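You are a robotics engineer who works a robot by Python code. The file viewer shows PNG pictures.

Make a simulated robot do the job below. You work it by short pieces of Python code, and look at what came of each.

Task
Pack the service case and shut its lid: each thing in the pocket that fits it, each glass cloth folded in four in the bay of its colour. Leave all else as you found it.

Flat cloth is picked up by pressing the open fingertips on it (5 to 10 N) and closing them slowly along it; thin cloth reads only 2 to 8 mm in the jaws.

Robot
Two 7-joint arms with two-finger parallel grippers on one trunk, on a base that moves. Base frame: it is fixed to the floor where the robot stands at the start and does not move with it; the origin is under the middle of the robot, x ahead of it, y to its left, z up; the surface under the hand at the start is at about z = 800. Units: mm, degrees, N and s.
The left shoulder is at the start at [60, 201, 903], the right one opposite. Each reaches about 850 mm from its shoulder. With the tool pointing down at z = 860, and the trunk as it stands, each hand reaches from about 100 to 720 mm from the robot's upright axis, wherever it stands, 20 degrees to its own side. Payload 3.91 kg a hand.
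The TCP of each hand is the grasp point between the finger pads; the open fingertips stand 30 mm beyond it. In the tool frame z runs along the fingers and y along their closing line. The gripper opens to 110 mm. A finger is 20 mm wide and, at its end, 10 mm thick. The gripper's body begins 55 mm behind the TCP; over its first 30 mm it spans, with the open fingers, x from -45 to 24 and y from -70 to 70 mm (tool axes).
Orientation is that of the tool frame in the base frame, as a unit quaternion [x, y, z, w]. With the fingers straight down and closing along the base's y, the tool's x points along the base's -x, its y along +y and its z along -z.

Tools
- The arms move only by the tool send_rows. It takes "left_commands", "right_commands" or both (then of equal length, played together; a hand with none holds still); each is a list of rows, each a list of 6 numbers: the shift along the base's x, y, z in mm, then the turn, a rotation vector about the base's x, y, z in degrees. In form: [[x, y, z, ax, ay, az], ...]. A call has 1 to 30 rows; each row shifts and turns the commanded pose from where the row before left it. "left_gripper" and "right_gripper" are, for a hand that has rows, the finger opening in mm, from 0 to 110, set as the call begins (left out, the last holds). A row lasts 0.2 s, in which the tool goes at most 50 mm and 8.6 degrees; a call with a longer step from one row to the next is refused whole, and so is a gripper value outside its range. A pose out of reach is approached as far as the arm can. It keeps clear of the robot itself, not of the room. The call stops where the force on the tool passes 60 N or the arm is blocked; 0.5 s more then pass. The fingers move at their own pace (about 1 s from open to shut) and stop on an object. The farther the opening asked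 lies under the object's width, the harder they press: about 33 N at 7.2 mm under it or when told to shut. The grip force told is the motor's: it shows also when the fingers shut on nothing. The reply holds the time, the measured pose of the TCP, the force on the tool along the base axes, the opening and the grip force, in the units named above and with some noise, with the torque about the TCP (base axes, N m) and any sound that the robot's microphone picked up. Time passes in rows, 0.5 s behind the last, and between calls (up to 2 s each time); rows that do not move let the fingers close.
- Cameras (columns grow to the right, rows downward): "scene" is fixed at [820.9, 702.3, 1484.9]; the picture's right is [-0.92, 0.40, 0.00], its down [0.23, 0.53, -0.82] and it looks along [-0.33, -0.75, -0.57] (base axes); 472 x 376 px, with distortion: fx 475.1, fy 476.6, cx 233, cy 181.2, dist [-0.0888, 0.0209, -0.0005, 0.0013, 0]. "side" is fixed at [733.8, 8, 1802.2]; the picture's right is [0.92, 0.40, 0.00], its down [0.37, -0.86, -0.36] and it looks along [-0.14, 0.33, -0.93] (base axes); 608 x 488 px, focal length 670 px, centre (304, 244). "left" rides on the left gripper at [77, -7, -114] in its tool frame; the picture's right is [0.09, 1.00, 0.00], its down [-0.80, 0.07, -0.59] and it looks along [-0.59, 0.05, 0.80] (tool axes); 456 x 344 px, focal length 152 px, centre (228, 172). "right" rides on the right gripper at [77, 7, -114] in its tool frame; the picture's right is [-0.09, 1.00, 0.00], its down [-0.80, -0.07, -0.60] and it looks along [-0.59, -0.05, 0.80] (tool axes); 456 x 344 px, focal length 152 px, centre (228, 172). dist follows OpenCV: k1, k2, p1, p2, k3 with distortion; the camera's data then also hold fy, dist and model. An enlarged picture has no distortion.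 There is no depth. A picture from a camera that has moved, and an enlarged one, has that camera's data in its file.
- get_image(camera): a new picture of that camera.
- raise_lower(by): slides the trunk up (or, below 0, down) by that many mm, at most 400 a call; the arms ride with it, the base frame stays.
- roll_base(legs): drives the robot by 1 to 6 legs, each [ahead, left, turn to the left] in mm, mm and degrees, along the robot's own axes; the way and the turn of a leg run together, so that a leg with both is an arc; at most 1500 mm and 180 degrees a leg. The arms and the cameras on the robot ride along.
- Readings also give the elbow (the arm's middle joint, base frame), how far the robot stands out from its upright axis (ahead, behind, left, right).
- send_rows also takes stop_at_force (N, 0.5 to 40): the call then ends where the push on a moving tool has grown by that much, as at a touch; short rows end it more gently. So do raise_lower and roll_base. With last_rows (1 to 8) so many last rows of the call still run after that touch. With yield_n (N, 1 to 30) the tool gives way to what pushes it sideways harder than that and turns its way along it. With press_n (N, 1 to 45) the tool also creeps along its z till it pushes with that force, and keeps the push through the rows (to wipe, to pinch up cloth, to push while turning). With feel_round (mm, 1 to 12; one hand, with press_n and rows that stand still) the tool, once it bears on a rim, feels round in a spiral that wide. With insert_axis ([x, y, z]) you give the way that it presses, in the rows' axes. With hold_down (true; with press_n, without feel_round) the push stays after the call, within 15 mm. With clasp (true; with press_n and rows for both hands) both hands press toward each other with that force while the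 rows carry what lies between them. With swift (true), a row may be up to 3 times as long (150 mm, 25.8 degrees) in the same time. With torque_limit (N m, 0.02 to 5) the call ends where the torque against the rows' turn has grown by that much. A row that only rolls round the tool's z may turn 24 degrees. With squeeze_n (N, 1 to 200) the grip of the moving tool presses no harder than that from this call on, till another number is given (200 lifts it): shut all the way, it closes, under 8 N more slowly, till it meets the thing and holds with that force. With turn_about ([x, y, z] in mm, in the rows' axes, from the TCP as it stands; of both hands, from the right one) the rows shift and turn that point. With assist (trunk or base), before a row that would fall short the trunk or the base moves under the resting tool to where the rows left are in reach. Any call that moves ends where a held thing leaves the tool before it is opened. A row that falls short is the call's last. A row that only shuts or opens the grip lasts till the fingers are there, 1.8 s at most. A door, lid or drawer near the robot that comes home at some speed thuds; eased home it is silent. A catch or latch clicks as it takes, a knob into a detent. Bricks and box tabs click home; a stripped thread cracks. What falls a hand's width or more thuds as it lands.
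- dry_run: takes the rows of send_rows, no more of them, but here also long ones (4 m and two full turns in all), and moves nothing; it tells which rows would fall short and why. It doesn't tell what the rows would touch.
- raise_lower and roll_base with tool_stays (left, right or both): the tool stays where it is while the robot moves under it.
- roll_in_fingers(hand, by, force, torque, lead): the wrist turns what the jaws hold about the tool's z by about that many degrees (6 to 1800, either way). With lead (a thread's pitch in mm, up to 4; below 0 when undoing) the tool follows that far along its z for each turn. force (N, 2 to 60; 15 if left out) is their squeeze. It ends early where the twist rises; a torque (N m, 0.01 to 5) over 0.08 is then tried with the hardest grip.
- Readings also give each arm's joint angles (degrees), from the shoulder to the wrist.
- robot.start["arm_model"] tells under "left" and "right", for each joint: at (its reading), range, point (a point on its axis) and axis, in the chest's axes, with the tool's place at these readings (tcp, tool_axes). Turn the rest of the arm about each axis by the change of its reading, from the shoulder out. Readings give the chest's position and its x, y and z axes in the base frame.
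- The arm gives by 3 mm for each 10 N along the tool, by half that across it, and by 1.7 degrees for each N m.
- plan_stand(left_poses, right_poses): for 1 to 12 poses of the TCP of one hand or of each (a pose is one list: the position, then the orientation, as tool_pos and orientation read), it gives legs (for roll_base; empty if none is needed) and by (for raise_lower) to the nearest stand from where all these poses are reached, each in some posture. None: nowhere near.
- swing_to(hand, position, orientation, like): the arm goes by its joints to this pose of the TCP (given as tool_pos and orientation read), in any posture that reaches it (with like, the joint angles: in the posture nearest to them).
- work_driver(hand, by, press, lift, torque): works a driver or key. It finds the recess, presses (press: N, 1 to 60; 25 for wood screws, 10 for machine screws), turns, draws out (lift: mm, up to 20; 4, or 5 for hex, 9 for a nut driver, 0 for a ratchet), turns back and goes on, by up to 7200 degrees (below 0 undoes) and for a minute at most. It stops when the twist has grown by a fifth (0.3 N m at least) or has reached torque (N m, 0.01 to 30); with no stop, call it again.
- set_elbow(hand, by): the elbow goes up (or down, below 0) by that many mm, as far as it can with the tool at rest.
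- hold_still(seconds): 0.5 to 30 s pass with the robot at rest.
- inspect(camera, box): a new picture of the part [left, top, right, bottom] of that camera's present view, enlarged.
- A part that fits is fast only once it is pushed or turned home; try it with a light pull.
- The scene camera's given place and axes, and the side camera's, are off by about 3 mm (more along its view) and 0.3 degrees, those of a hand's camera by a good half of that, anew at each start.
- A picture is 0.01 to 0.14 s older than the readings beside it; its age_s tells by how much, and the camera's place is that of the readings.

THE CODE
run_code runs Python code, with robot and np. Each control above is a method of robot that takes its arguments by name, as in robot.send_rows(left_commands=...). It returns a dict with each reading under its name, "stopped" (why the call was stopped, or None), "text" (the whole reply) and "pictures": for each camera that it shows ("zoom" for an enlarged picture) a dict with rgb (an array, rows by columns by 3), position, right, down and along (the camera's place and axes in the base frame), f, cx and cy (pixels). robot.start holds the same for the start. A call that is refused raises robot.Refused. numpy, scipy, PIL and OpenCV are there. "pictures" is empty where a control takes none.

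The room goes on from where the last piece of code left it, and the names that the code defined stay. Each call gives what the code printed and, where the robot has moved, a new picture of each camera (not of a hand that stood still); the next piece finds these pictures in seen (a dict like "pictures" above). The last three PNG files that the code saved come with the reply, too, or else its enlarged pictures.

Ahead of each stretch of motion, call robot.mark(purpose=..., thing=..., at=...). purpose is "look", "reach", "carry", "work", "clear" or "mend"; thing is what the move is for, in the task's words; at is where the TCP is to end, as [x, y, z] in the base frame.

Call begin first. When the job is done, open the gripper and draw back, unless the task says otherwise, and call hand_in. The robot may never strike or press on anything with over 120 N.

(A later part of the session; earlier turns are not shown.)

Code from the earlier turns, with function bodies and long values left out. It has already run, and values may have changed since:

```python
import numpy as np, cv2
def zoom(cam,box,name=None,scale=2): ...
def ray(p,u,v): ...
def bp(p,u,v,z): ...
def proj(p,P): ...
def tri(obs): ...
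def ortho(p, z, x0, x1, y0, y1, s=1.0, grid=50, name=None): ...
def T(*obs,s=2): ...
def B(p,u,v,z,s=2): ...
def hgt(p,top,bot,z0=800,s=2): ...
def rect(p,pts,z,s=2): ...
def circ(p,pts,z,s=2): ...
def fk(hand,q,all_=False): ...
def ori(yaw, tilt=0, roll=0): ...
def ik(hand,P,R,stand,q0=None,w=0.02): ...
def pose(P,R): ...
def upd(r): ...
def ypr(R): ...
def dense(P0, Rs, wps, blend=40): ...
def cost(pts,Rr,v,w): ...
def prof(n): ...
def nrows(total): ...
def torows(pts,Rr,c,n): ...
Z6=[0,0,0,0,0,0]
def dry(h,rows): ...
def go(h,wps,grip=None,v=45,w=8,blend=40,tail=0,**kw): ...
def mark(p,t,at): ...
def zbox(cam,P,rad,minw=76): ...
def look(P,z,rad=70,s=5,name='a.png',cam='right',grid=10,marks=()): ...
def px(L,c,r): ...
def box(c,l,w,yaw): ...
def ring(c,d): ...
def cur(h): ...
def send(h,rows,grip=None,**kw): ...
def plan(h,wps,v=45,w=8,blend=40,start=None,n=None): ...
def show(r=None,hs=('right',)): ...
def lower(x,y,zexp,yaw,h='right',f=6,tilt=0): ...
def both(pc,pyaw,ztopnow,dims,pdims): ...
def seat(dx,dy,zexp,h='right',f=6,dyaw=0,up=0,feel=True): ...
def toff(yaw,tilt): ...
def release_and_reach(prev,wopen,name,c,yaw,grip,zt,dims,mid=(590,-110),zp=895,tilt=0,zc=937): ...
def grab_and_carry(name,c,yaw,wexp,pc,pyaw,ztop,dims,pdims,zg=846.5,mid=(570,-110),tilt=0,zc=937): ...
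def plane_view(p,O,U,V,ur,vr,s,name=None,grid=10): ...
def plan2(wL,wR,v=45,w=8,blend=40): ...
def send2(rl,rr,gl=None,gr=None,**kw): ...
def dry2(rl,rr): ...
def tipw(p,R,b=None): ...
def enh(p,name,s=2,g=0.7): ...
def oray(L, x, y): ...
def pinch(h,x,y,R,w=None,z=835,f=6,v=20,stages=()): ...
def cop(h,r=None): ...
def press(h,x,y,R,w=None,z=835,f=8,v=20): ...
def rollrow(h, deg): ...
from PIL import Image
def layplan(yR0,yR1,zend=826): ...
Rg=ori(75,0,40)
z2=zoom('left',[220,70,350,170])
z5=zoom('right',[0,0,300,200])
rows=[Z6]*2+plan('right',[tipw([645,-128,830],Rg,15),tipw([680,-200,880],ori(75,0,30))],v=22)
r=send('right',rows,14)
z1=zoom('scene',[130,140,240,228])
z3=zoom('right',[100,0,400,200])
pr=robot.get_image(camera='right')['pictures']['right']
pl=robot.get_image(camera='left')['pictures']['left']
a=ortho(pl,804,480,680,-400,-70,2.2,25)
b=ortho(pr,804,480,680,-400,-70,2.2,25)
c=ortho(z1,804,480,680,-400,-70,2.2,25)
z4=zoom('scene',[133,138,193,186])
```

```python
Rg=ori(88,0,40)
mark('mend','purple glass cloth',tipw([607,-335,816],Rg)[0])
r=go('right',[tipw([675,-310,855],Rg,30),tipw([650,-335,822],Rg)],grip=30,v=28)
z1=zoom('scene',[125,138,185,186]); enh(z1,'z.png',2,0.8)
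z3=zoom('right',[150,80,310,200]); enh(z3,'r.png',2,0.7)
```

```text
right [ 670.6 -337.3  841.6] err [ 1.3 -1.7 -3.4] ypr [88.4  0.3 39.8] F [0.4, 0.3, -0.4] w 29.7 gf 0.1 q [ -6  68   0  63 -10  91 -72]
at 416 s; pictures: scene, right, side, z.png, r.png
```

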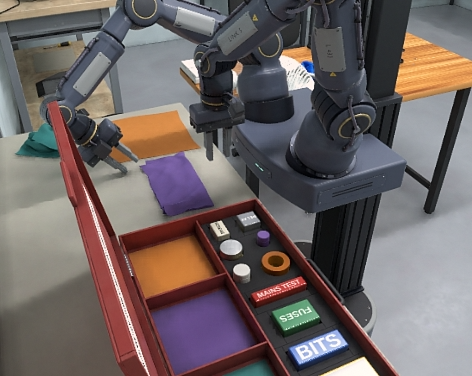

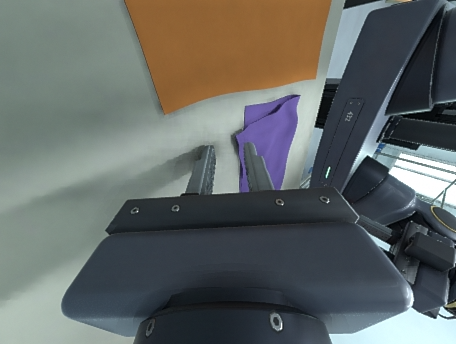

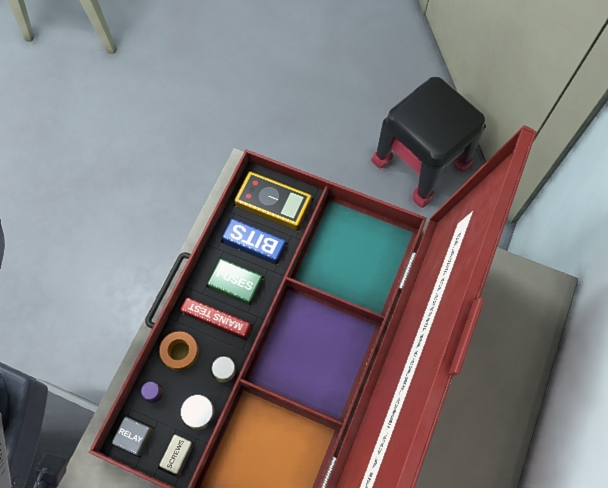

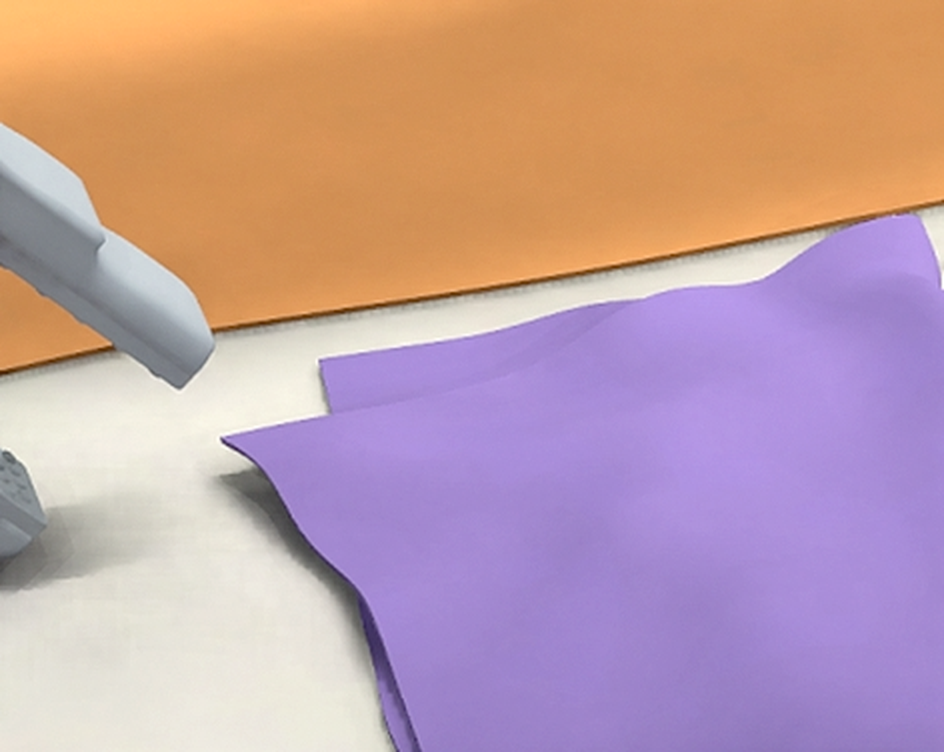

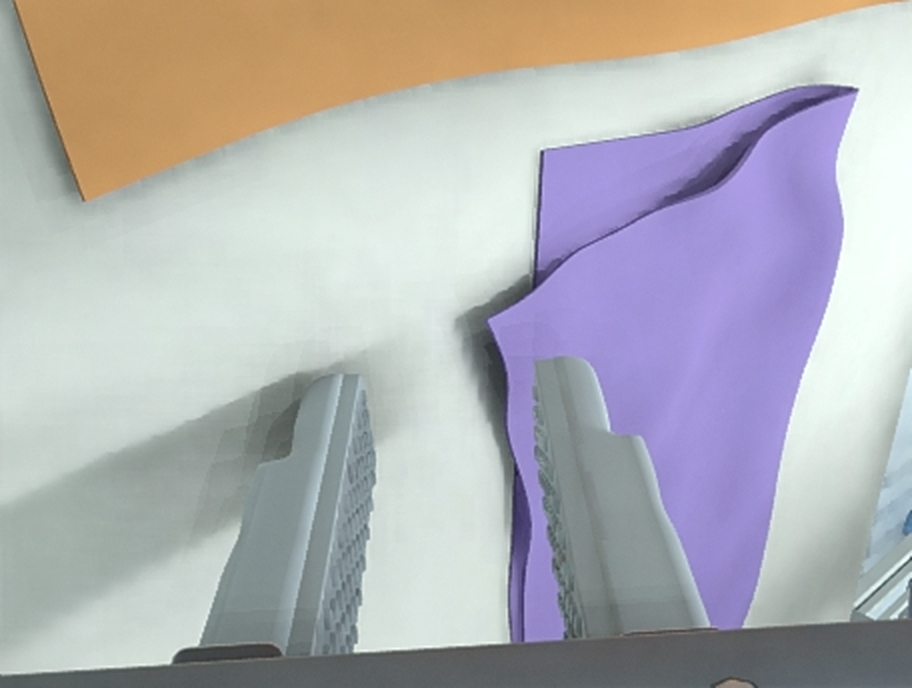

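```python
print('top',T((z1,221,439),(z3,489,320)))
print('bot',T((z1,319,359),(z3,542,150)))
print('crease',T((z1,915,214),(z3,857,90)))
print('edge pts',T((z1,265,472),(z3,506,375)),T((z1,352,588),(z3,513,470)))
P,R=cur('right'); print(P+30*R.apply([0,0,1]))
```

```text
top (array([ 629.7, -342.4,  808.4]), [array([-0.6,  0.7]), array([ 0.6, -0.2])])
bot (array([ 606.6, -368.8,  802.4]), [array([-1.2,  1.7]), array([ 1.6, -0.7])])
crease (array([ 502.1, -358.8,  811. ]), [array([-0.8,  2.4]), array([ 1.8, -0.7])])
edge pts (array([ 626. , -328.6,  808.8]), [array([-1.4,  1.6]), array([ 1.5, -0.5])]) (array([ 620.3, -298.4,  802.6]), [array([-2. ,  2.1]), array([ 1.7, -0.6])])
[ 651.42792305 -336.63171783  818.54440793]
at 416 s; pictures: none, as the robot has not moved
```

```python
r=go('right',[tipw([636,-333,819.8],Rg,5),tipw([604.5,-332.5,819.8],Rg)],v=12)
r=send('right',[Z6]*4,0); show(r)
if r['right_gripper_width']>0.3:
    r=go('right',[tipw([600,-338,840],Rg,8),tipw([592,-356,836],Rg,8),tipw([592,-355,817],Rg)],v=10)
z1=zoom('scene',[125,138,245,234]); enh(z1,'z.png',2,0.8)
z3=zoom('right',[150,80,310,200]); enh(z3,'r.png',2,0.7)
c=ortho(z1,804,480,680,-400,-70,2.6,25,'l.png')
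```

```text
right [ 623.2 -331.8  839.6] err [-0.6  1.3 -3.1] ypr [88.5  0.4 39.7] F [0.0, -0.3, -0.1] w 29.7 gf 0.0 q [ -8  62  -1  77  -9  83 -70]
right [ 623.2 -333.2  839.1] err [-0.6 -0.  -3.7] ypr [88.4  0.4 39.8] F [0.1, -0.5, 0.3] w 0.1 gf 25.6 q [ -8  62  -1  77  -9  83 -70]
at 419 s; pictures: scene, right, side, z.png, r.png, l.png
```

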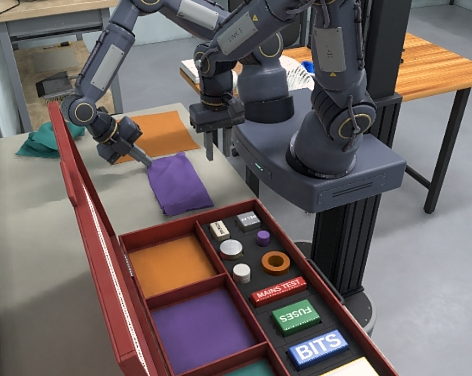

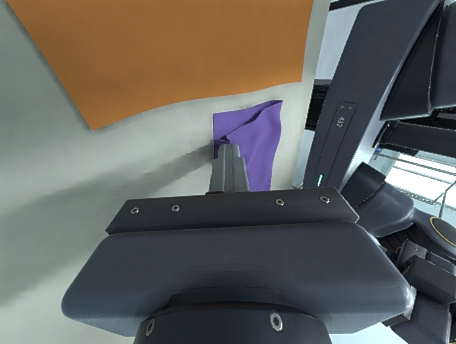

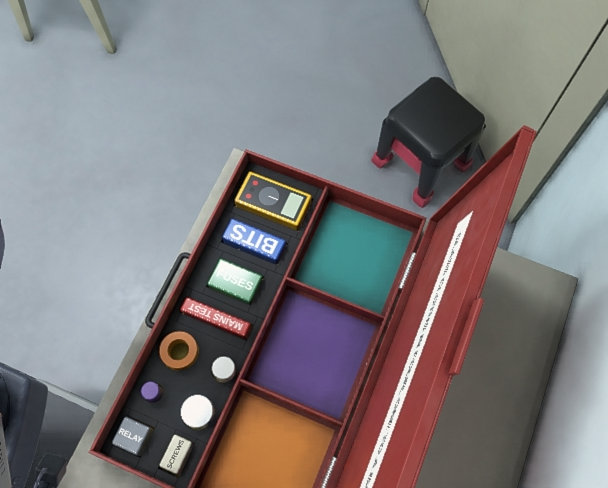

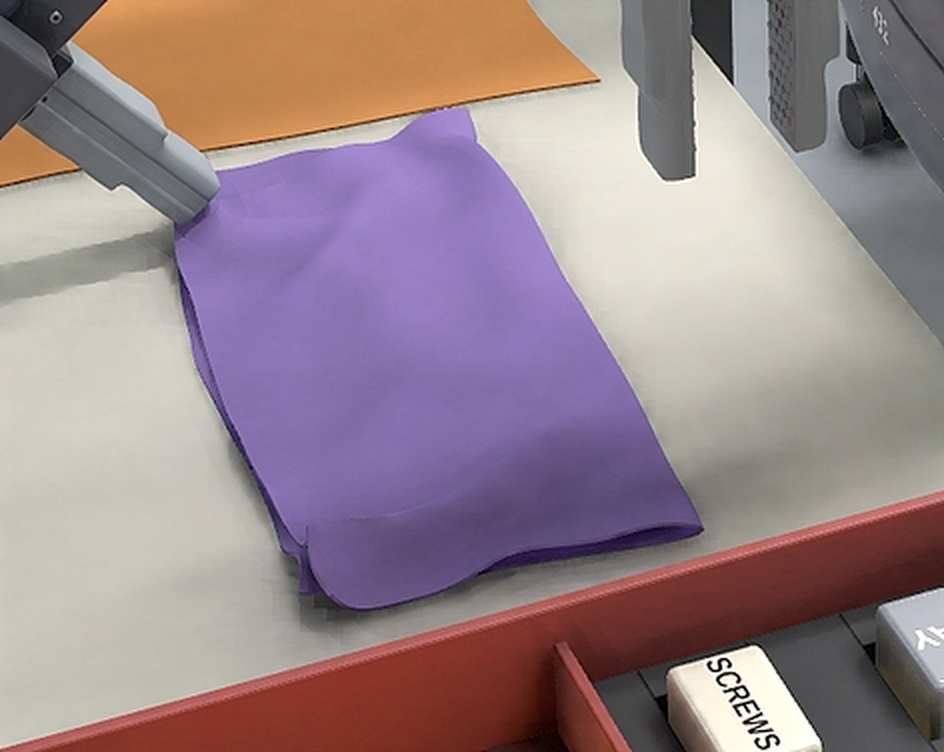

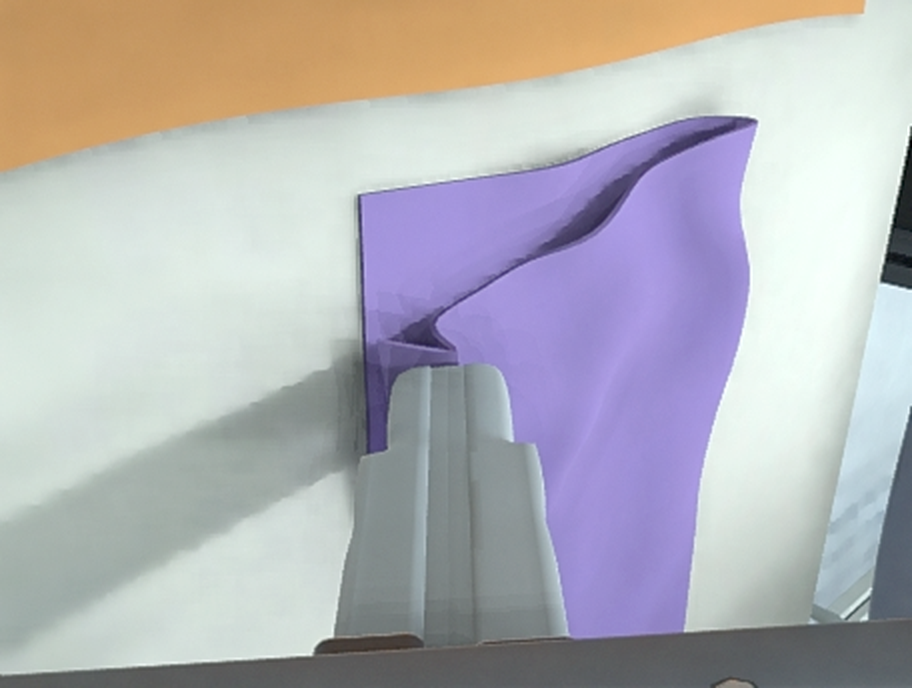

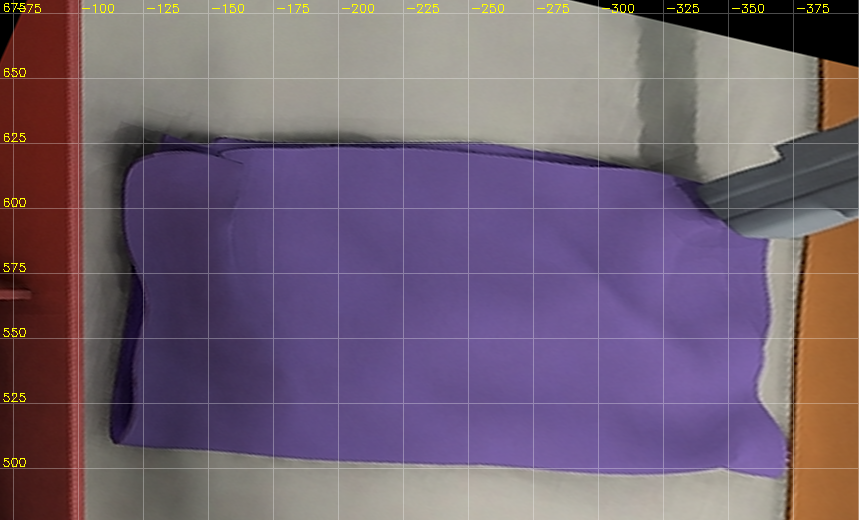

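```python
Rv=ori(90)
r=go('right',[tipw([603,-334,832],ori(89,0,25),8),tipw([603,-334,832],Rv)],grip=34,v=12)
z1=zoom('scene',[125,138,185,186]); enh(z1,'z.png',2,0.8)
z3=zoom('right',[150,80,310,200]); enh(z3,'r.png',2,0.7)
pr=robot.get_image(camera='right')['pictures']['right']
c=ortho(z3,804,550,660,-400,-290,6,10,'l.png')
```

```text
right [ 603.  -332.9  859.6] err [ 0.   1.1 -2.4] ypr [90.  -0.   0.1] F [-0.5, -0.4, 1.5] w 34.1 gf 0.2 q [-21  40  -8 113 -25  35 -54]
at 421 s; pictures: scene, right, side, z.png, r.png, l.png
```

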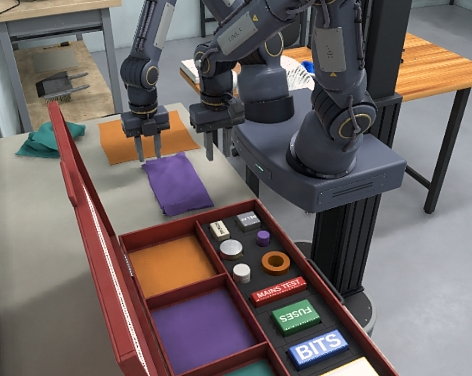

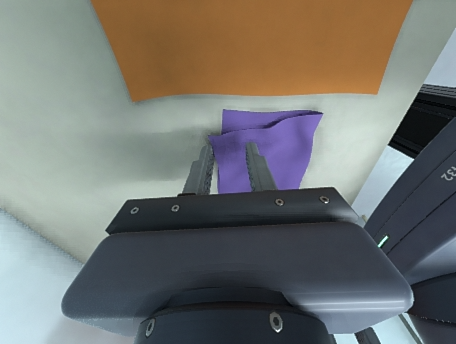

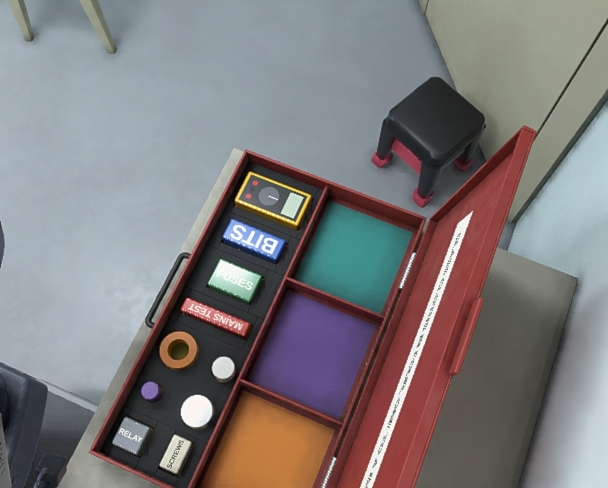

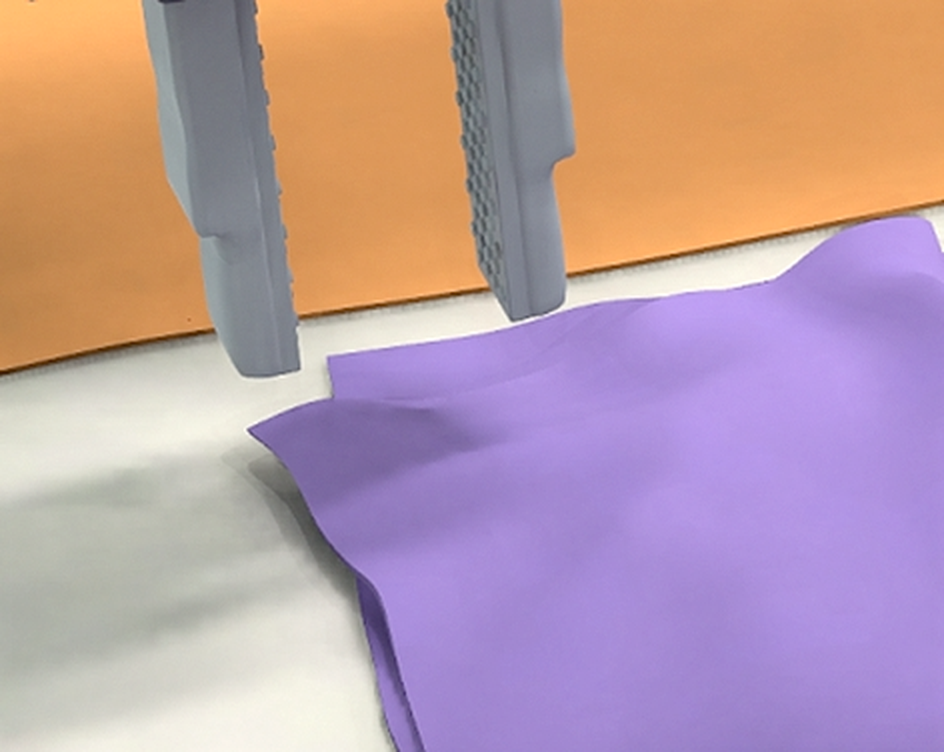

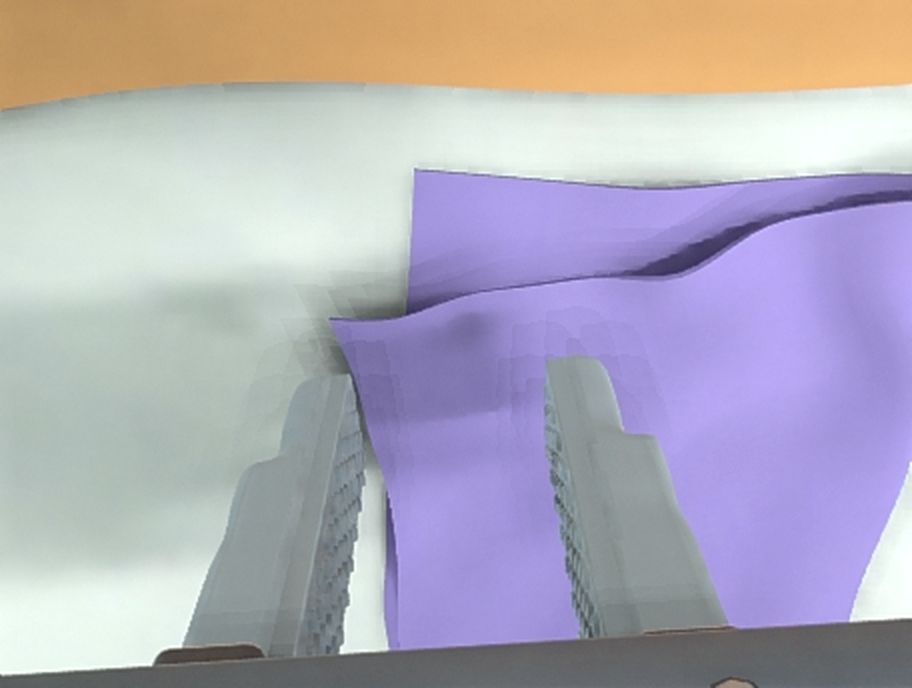

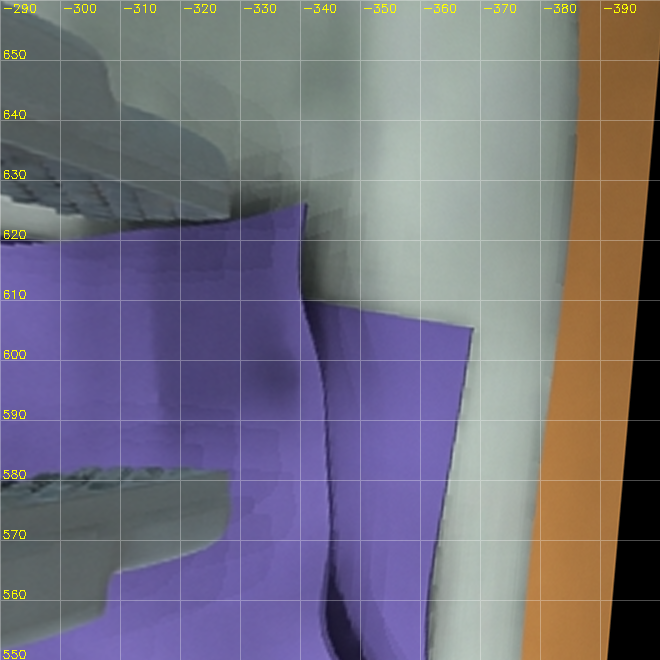

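```python
r=go('right',[([601,-326,845],Rv,5),([601,-326,836],Rv)],grip=8,v=10)
r=send('right',[Z6]*2+[[-2,-4.4,0,0,0,0]]*5+[Z6],press_n=3); show(r)
mark('clear','purple glass cloth',[600,-400,900])
r=go('right',[([590,-348,860],Rv,10),([600,-420,905],Rv)],v=25)
z1=zoom('scene',[125,138,245,234]); enh(z1,'z.png',2,0.8)
c=ortho(z1,804,480,680,-400,-70,2.6,25,'l.png')
```

```text
right [ 599.7 -325.3  835.2] err [-1.3  0.7 -0.8] ypr [90.  -0.   0.2] F [0.0, 0.4, -0.4] w 7.9 gf 0.1 q [-21  45  -9 113 -26  31 -52]
right [ 590.8 -346.8  833.6] err [0. 0. 0.] ypr [90.1 -0.   0.1] F [-1.2, 1.1, 2.3] w 7.9 gf 0.0 q [-19  42 -10 116 -27  29 -54]
right [ 598.8 -419.5  902.8] err [-1.2  0.5 -2.2] ypr [90.1  0.1  0.2] F [0.0, -0.4, 0.4] w 7.9 gf 0.1 q [-10  28  -8 115 -25  41 -68]
at 426 s; pictures: scene, right, side, z.png, l.png
```

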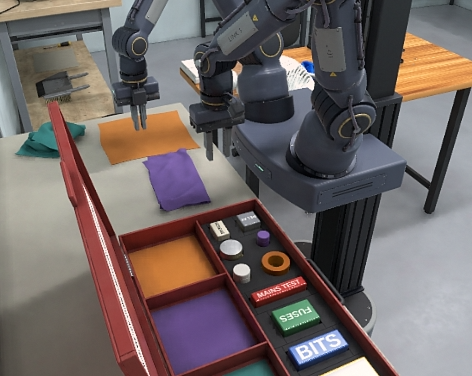

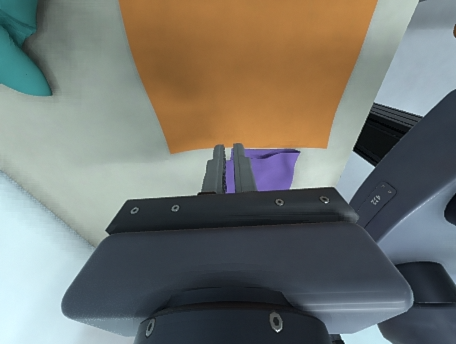

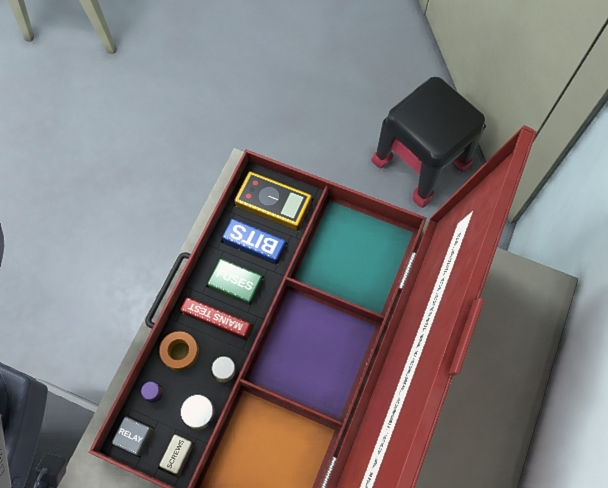

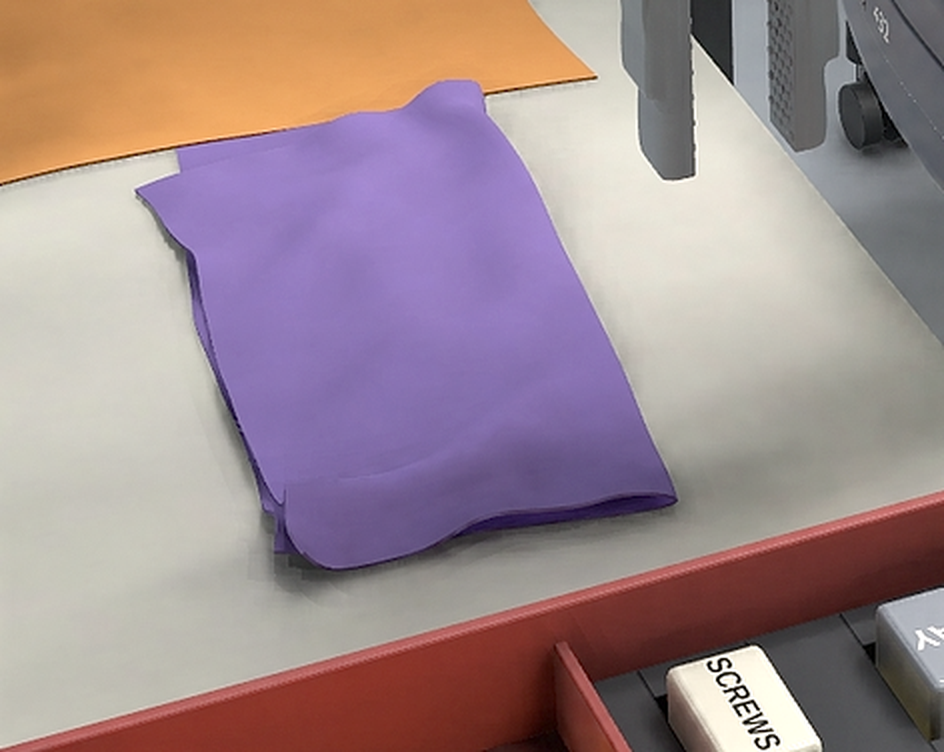

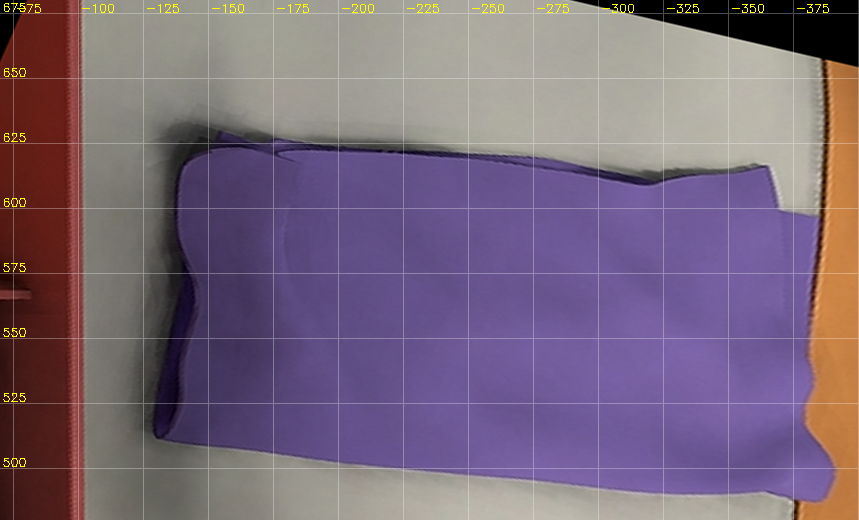

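```python
R2=ori(-3)
mark('reach','purple glass cloth',[553,-258,833])
r=go('left',[([535,-235,930],ori(-25),40),([553,-257,885],R2)],grip=80,v=35)
pl=robot.get_image(camera='left')['pictures']['left']
a=ortho(pl,805,460,660,-410,-100,2.8,25,'l.png')
```

```text
left [ 552.3 -255.8  880.4] err [-0.7  1.2 -4.5] ypr [-3.3  0.2  0.1] F [-0.4, -0.5, 0.4] w 80.1 gf 0.0 q [-33  47   7 108 -32  43  62]
at 429 s; pictures: scene, left, side, l.png
```

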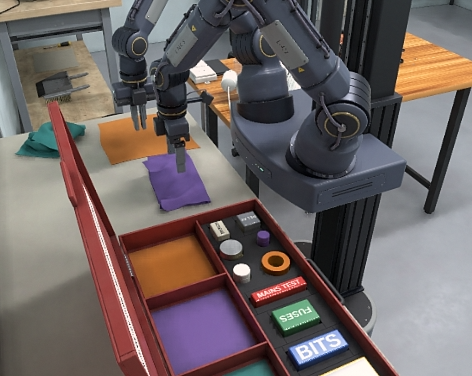

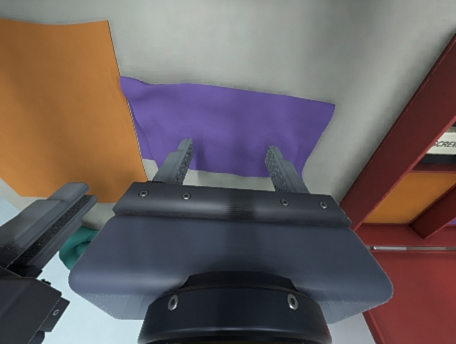

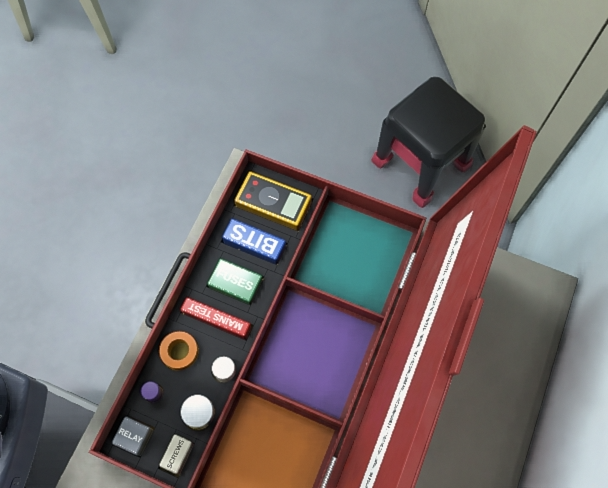

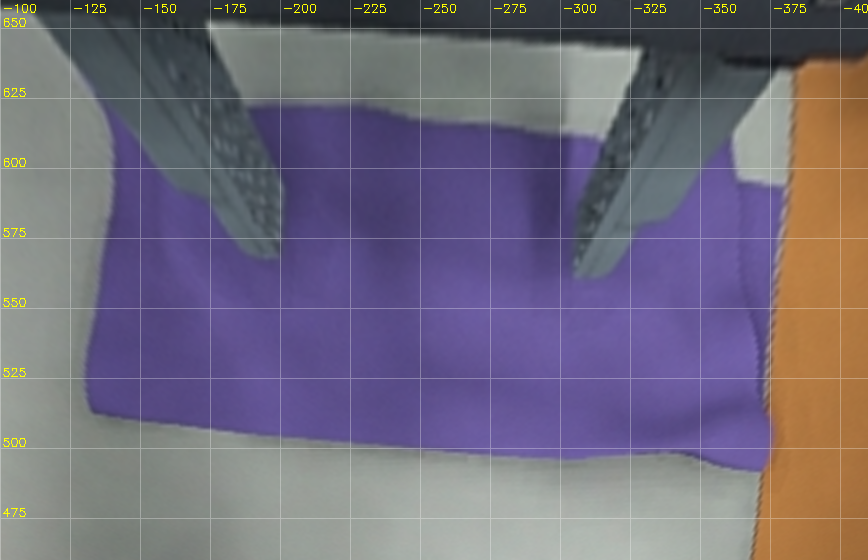

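```python
r=go('left',[([555.5,-258.5,839],R2)],v=16)
r=send('left',[Z6]*4,press_n=9); show(r,('left',)); print(cop('left'))
```

```text
left [ 556.3 -255.6  833.6] err [ 0.8  2.9 -5.4] ypr [-3.2  0.1  0.1] F [-0.8, 0.5, 0.5] w 80.1 gf 0.0 q [-32  53   5 108 -36  36  65]
left [ 555.7 -256.8  832.1] err [0. 0. 0.] ypr [-3.3  0.2  0. ] F [-0.4, 1.6, 7.6] w 80.1 gf 0.0 q [-32  54   5 108 -36  36  65]
(np.float64(-5.2), np.float64(3.5), np.float64(7.6))
at 432 s; pictures: scene, left, side
```

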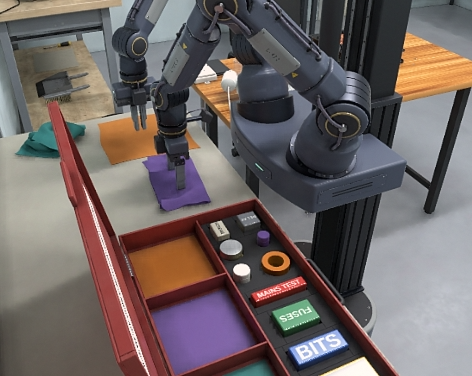

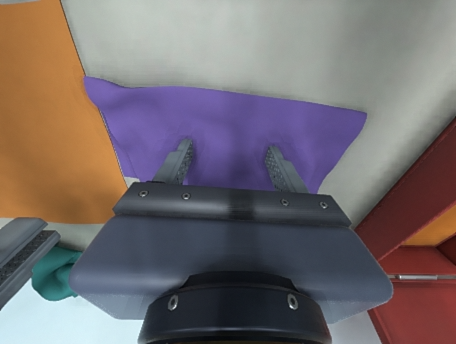

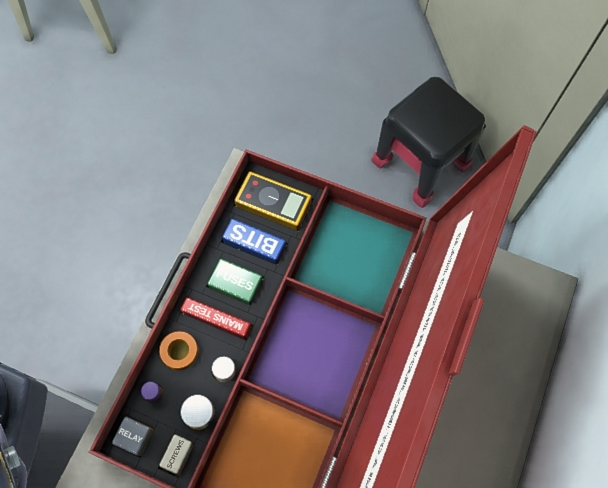

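```python
mark('work','purple glass cloth',[556,-257,833])
for s_ in (68,54):
    r=send('left',[Z6]*2,s_,press_n=9)
show(r,('left',)); print(cop('left'))
z1=zoom('scene',[125,138,245,234]); enh(z1,'z.png',2,0.8)
z2=zoom('left',[70,50,390,220]); enh(z2,'l.png',2,0.7)
```

```text
left [ 556.3 -258.3  832.2] err [0. 0. 0.] ypr [-3.1  0.1 -0.1] F [1.0, -0.3, 9.6] w 54.1 gf 1.0 q [-32  54   5 108 -36  36  65]
(np.float64(-1.3), np.float64(4.2), np.float64(9.6))
at 436 s; pictures: scene, left, side, z.png, l.png
```

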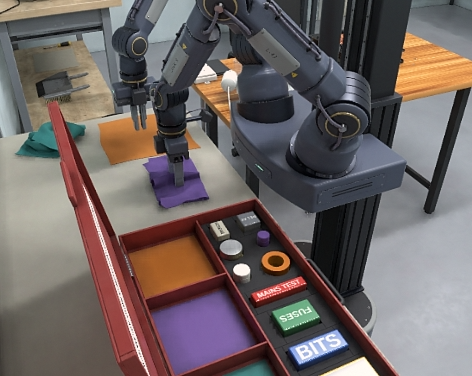

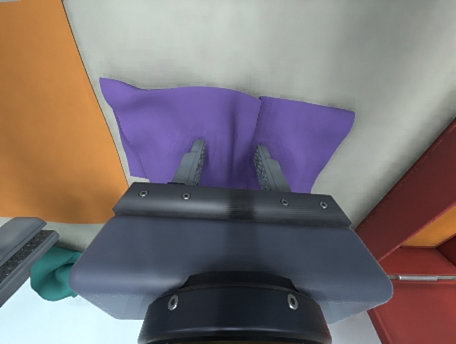

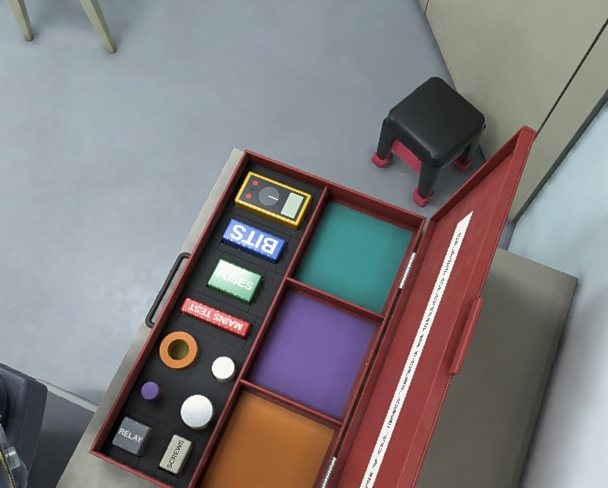

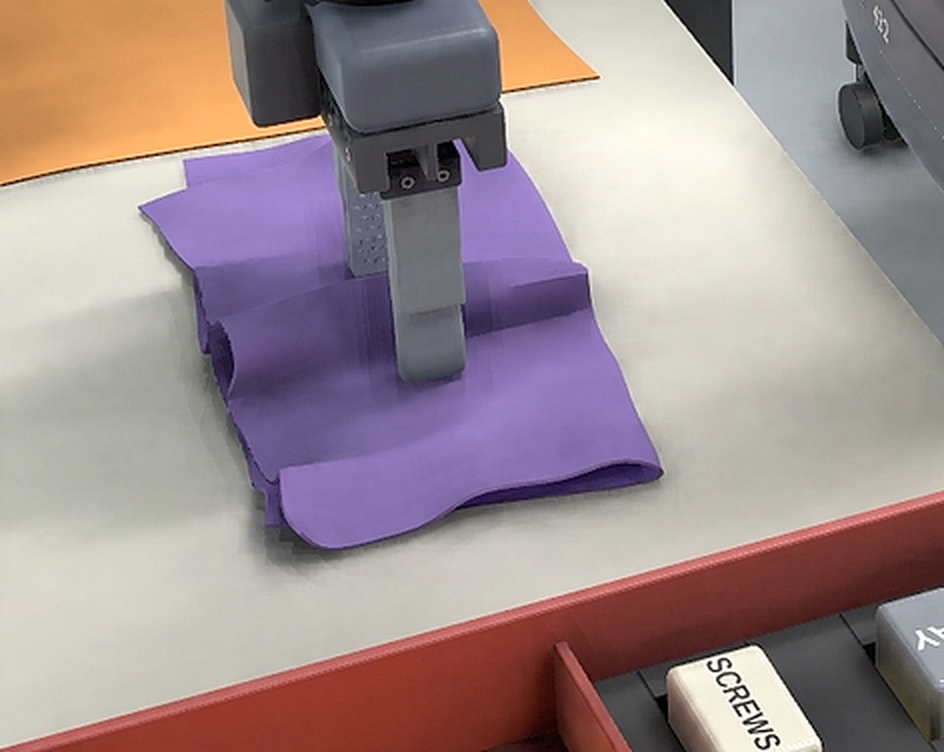

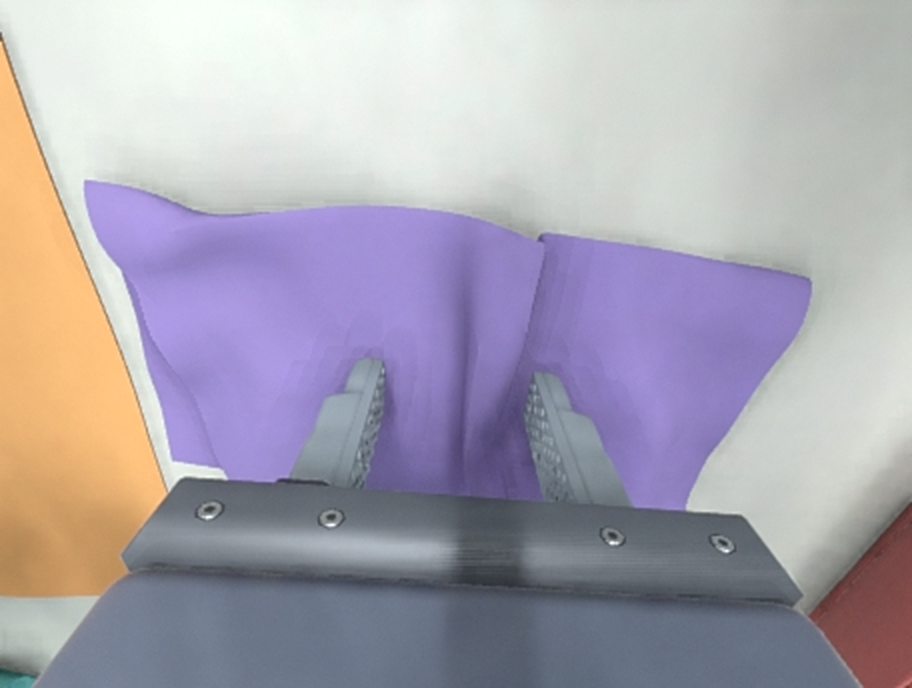

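```python
for s_ in (40,26,14):
    r=send('left',[Z6]*2,s_,press_n=8)
show(r,('left',))
r=send('left',[Z6]*3,0,press_n=6); show(r,('left',))
z1=zoom('scene',[125,138,245,234]); enh(z1,'z.png',2,0.8)
z2=zoom('left',[70,50,390,220]); enh(z2,'l.png',2,0.7)
```

```text
left [ 556.9 -257.6  832.6] err [0. 0. 0.] ypr [-2.8  0.2 -0.4] F [-0.4, -0.4, 7.0] w 13.7 gf 0.2 q [-32  54   5 108 -36  36  65]
left [ 555.6 -256.9  833.9] err [0. 0. 0.] ypr [-2.8  0.2 -0.4] F [-0.2, -2.3, 6.7] w 4.8 gf 3.9 q [-32  54   5 108 -36  35  65]
at 446 s; pictures: scene, left, side, z.png, l.png
```

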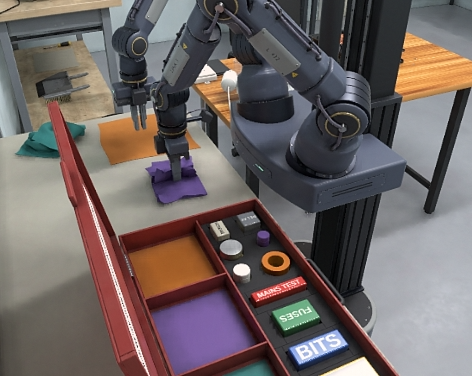

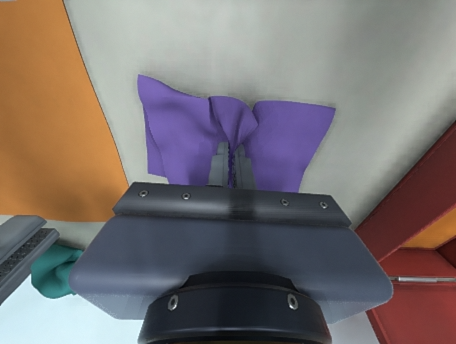

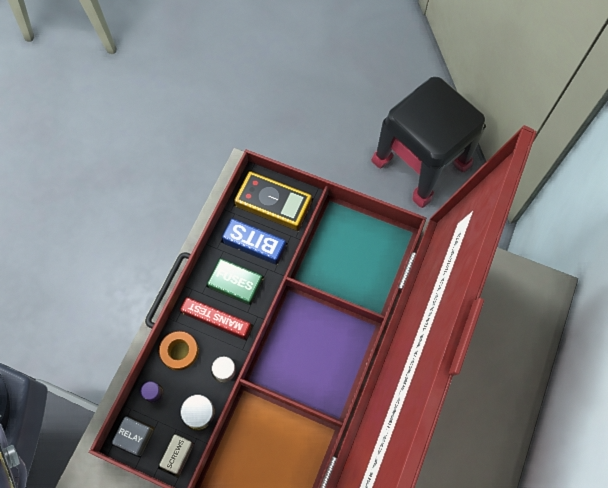

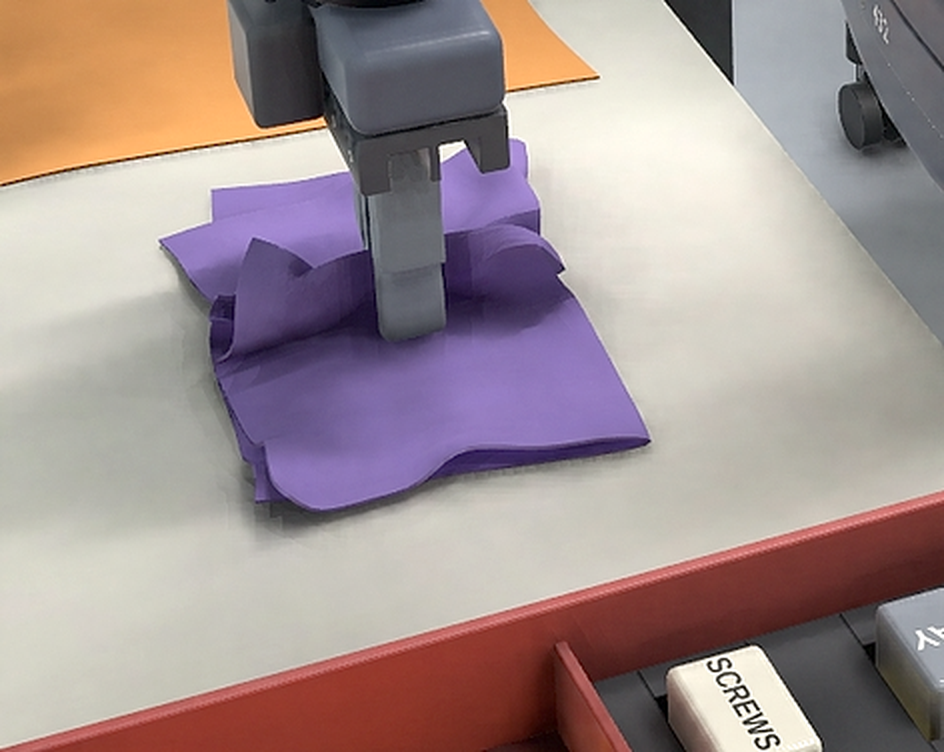

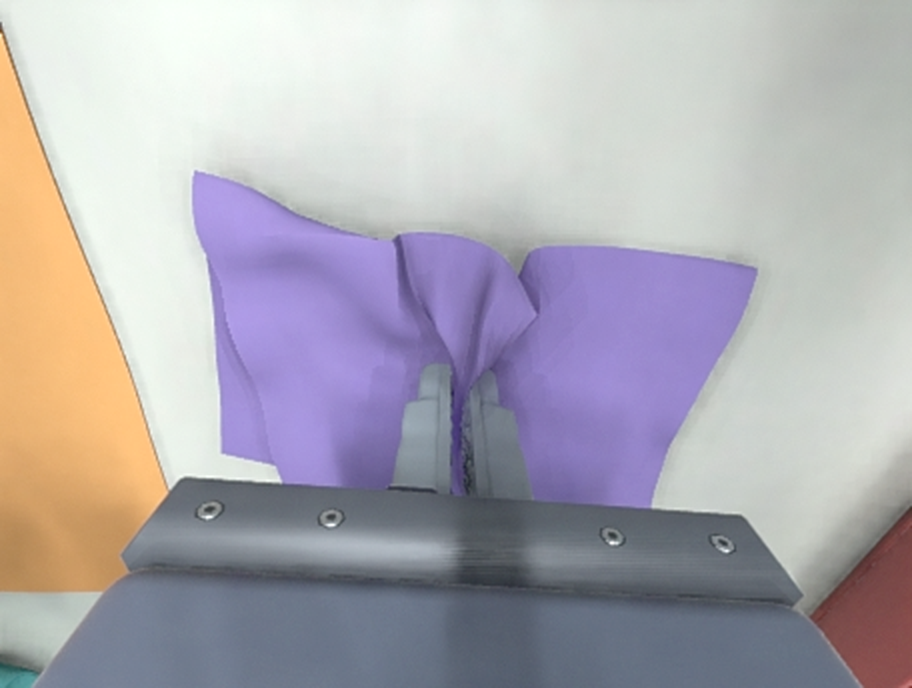

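```python
mark('carry','purple glass cloth',[653,226,850])
r=send('left',[Z6]*2,0,squeeze_n=200); show(r,('left',))
r=go('left',[([556,-257,900],None,15),([575,-235,975],ori(0))],v=16)
z1=zoom('scene',[120,115,240,211]); enh(z1,'z.png',2,0.8)
z2=zoom('left',[150,70,310,190]); enh(z2,'l.png',2,0.7)
```

```text
left [ 555.6 -256.9  833.9] err [0. 0. 0.] ypr [-2.8  0.2 -0.4] F [0.3, -1.1, 6.9] w 4.8 gf 3.9 q [-32  54   5 108 -36  35  65]
left [ 575.2 -234.6  971.6] err [ 0.2  0.4 -3.4] ypr [-0.4 -0.2  0.3] F [0.0, -0.3, 0.2] w 4.4 gf 4.0 q [-30  36  11 103 -26  58  55]
at 450 s; pictures: scene, left, side, z.png, l.png
```

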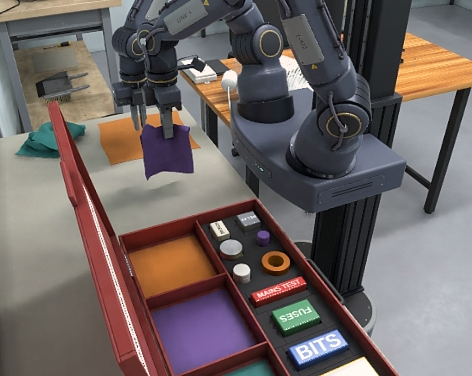

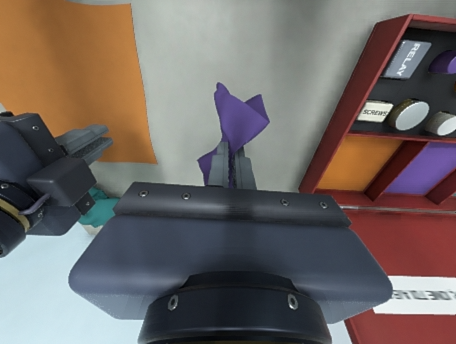

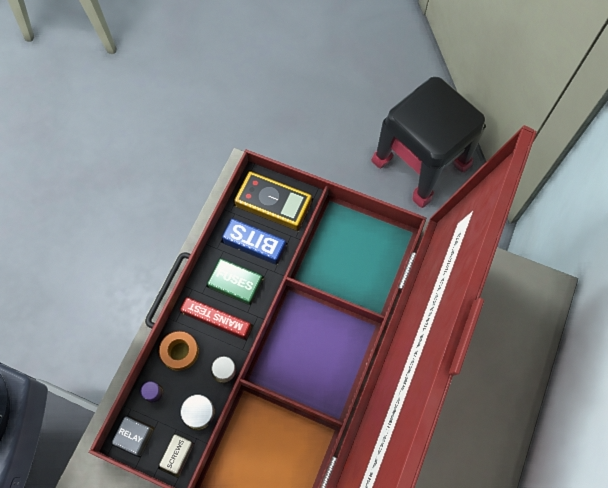

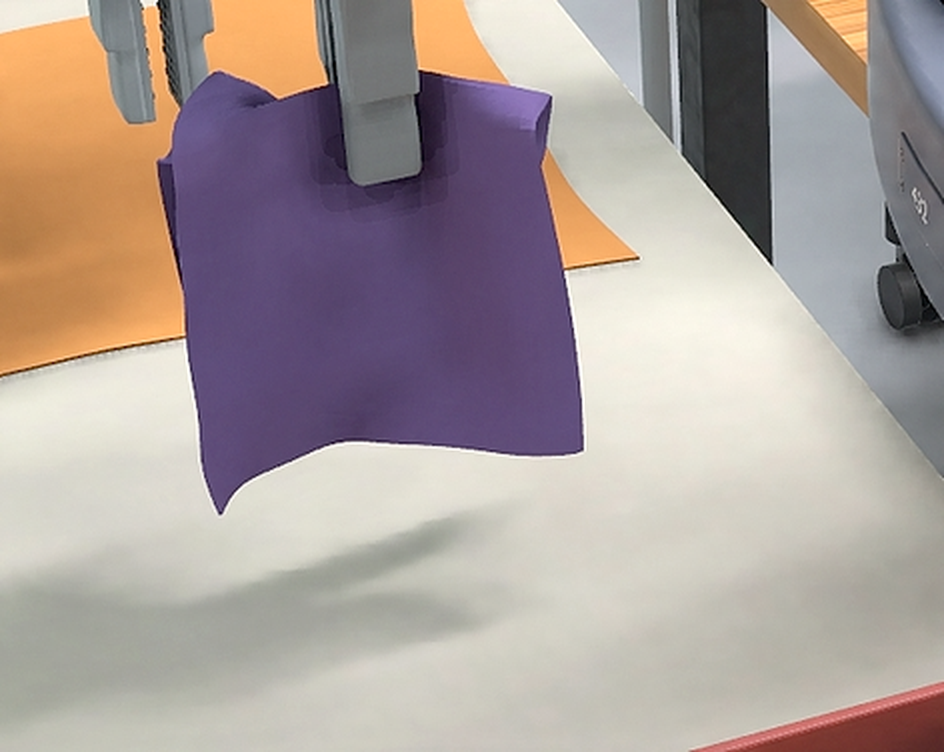

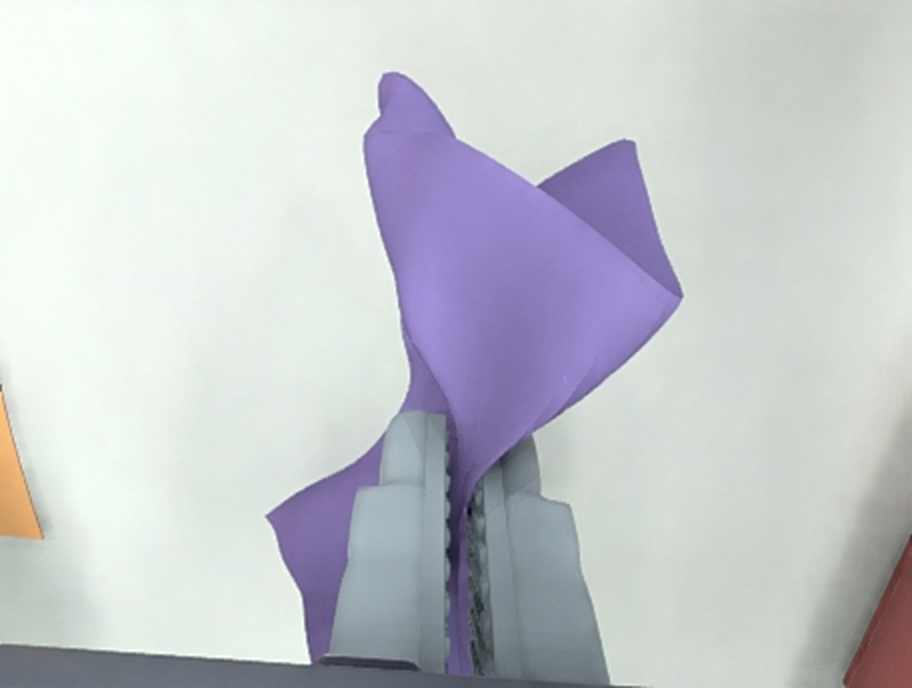

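```python
def By(p,u,v,y,s=2):
    o,d=ray(p,u/s,v/s); return np.round(o+d*(y-o[1])/d[1],1)
def Bx(p,u,v,x,s=2):
    o,d=ray(p,u/s,v/s); return np.round(o+d*(x-o[0])/d[0],1)
print('near-side crease corner',T((z1,583,450),(z2,632,141)))
print('kink',T((z1,538,128),(z2,681,295)), 'kink2',T((z1,551,96),(z2,368,140)))
for uv in ((220,514),(345,441),(186,300),(158,160),(220,72)): print(uv,By(z1,*uv,-228))
o,d=ray(z2,268/2,517/2); print([np.round(o+d*(z-o[2])/d[2],1) for z in (860,870)])
o,d=ray(z2,390/2,73/2); print([np.round(o+d*(z-o[2])/d[2],1) for z in (860,870)])
```

```text
near-side crease corner (array([ 530.6, -191.8,  854.6]), [array([-2.2,  0. ]), array([ 1.5, -2.8])])
kink (array([ 534.6, -203.6,  961. ]), [array([-1.9, -0.2]), array([ 2.1, -3.4])]) kink2 (array([ 518.1, -248.8,  945.8]), [array([-6. , -0.9]), array([  5.4, -12.7])])
(220, 514) [ 634.4 -228.   836.9]
(345, 441) [ 593.5 -228.   852.7]
(186, 300) [ 636.4 -228.   913.9]
(158, 160) [ 639.3 -228.   961.5]
(220, 72) [ 618.7 -228.   985.3]
[array([ 642.1, -282.9,  860. ]), array([ 635.8, -281.1,  870. ])]
[array([ 521.8, -250.8,  860. ]), array([ 520.7, -250.4,  870. ])]
at 450 s; pictures: none, as the robot has not moved
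```

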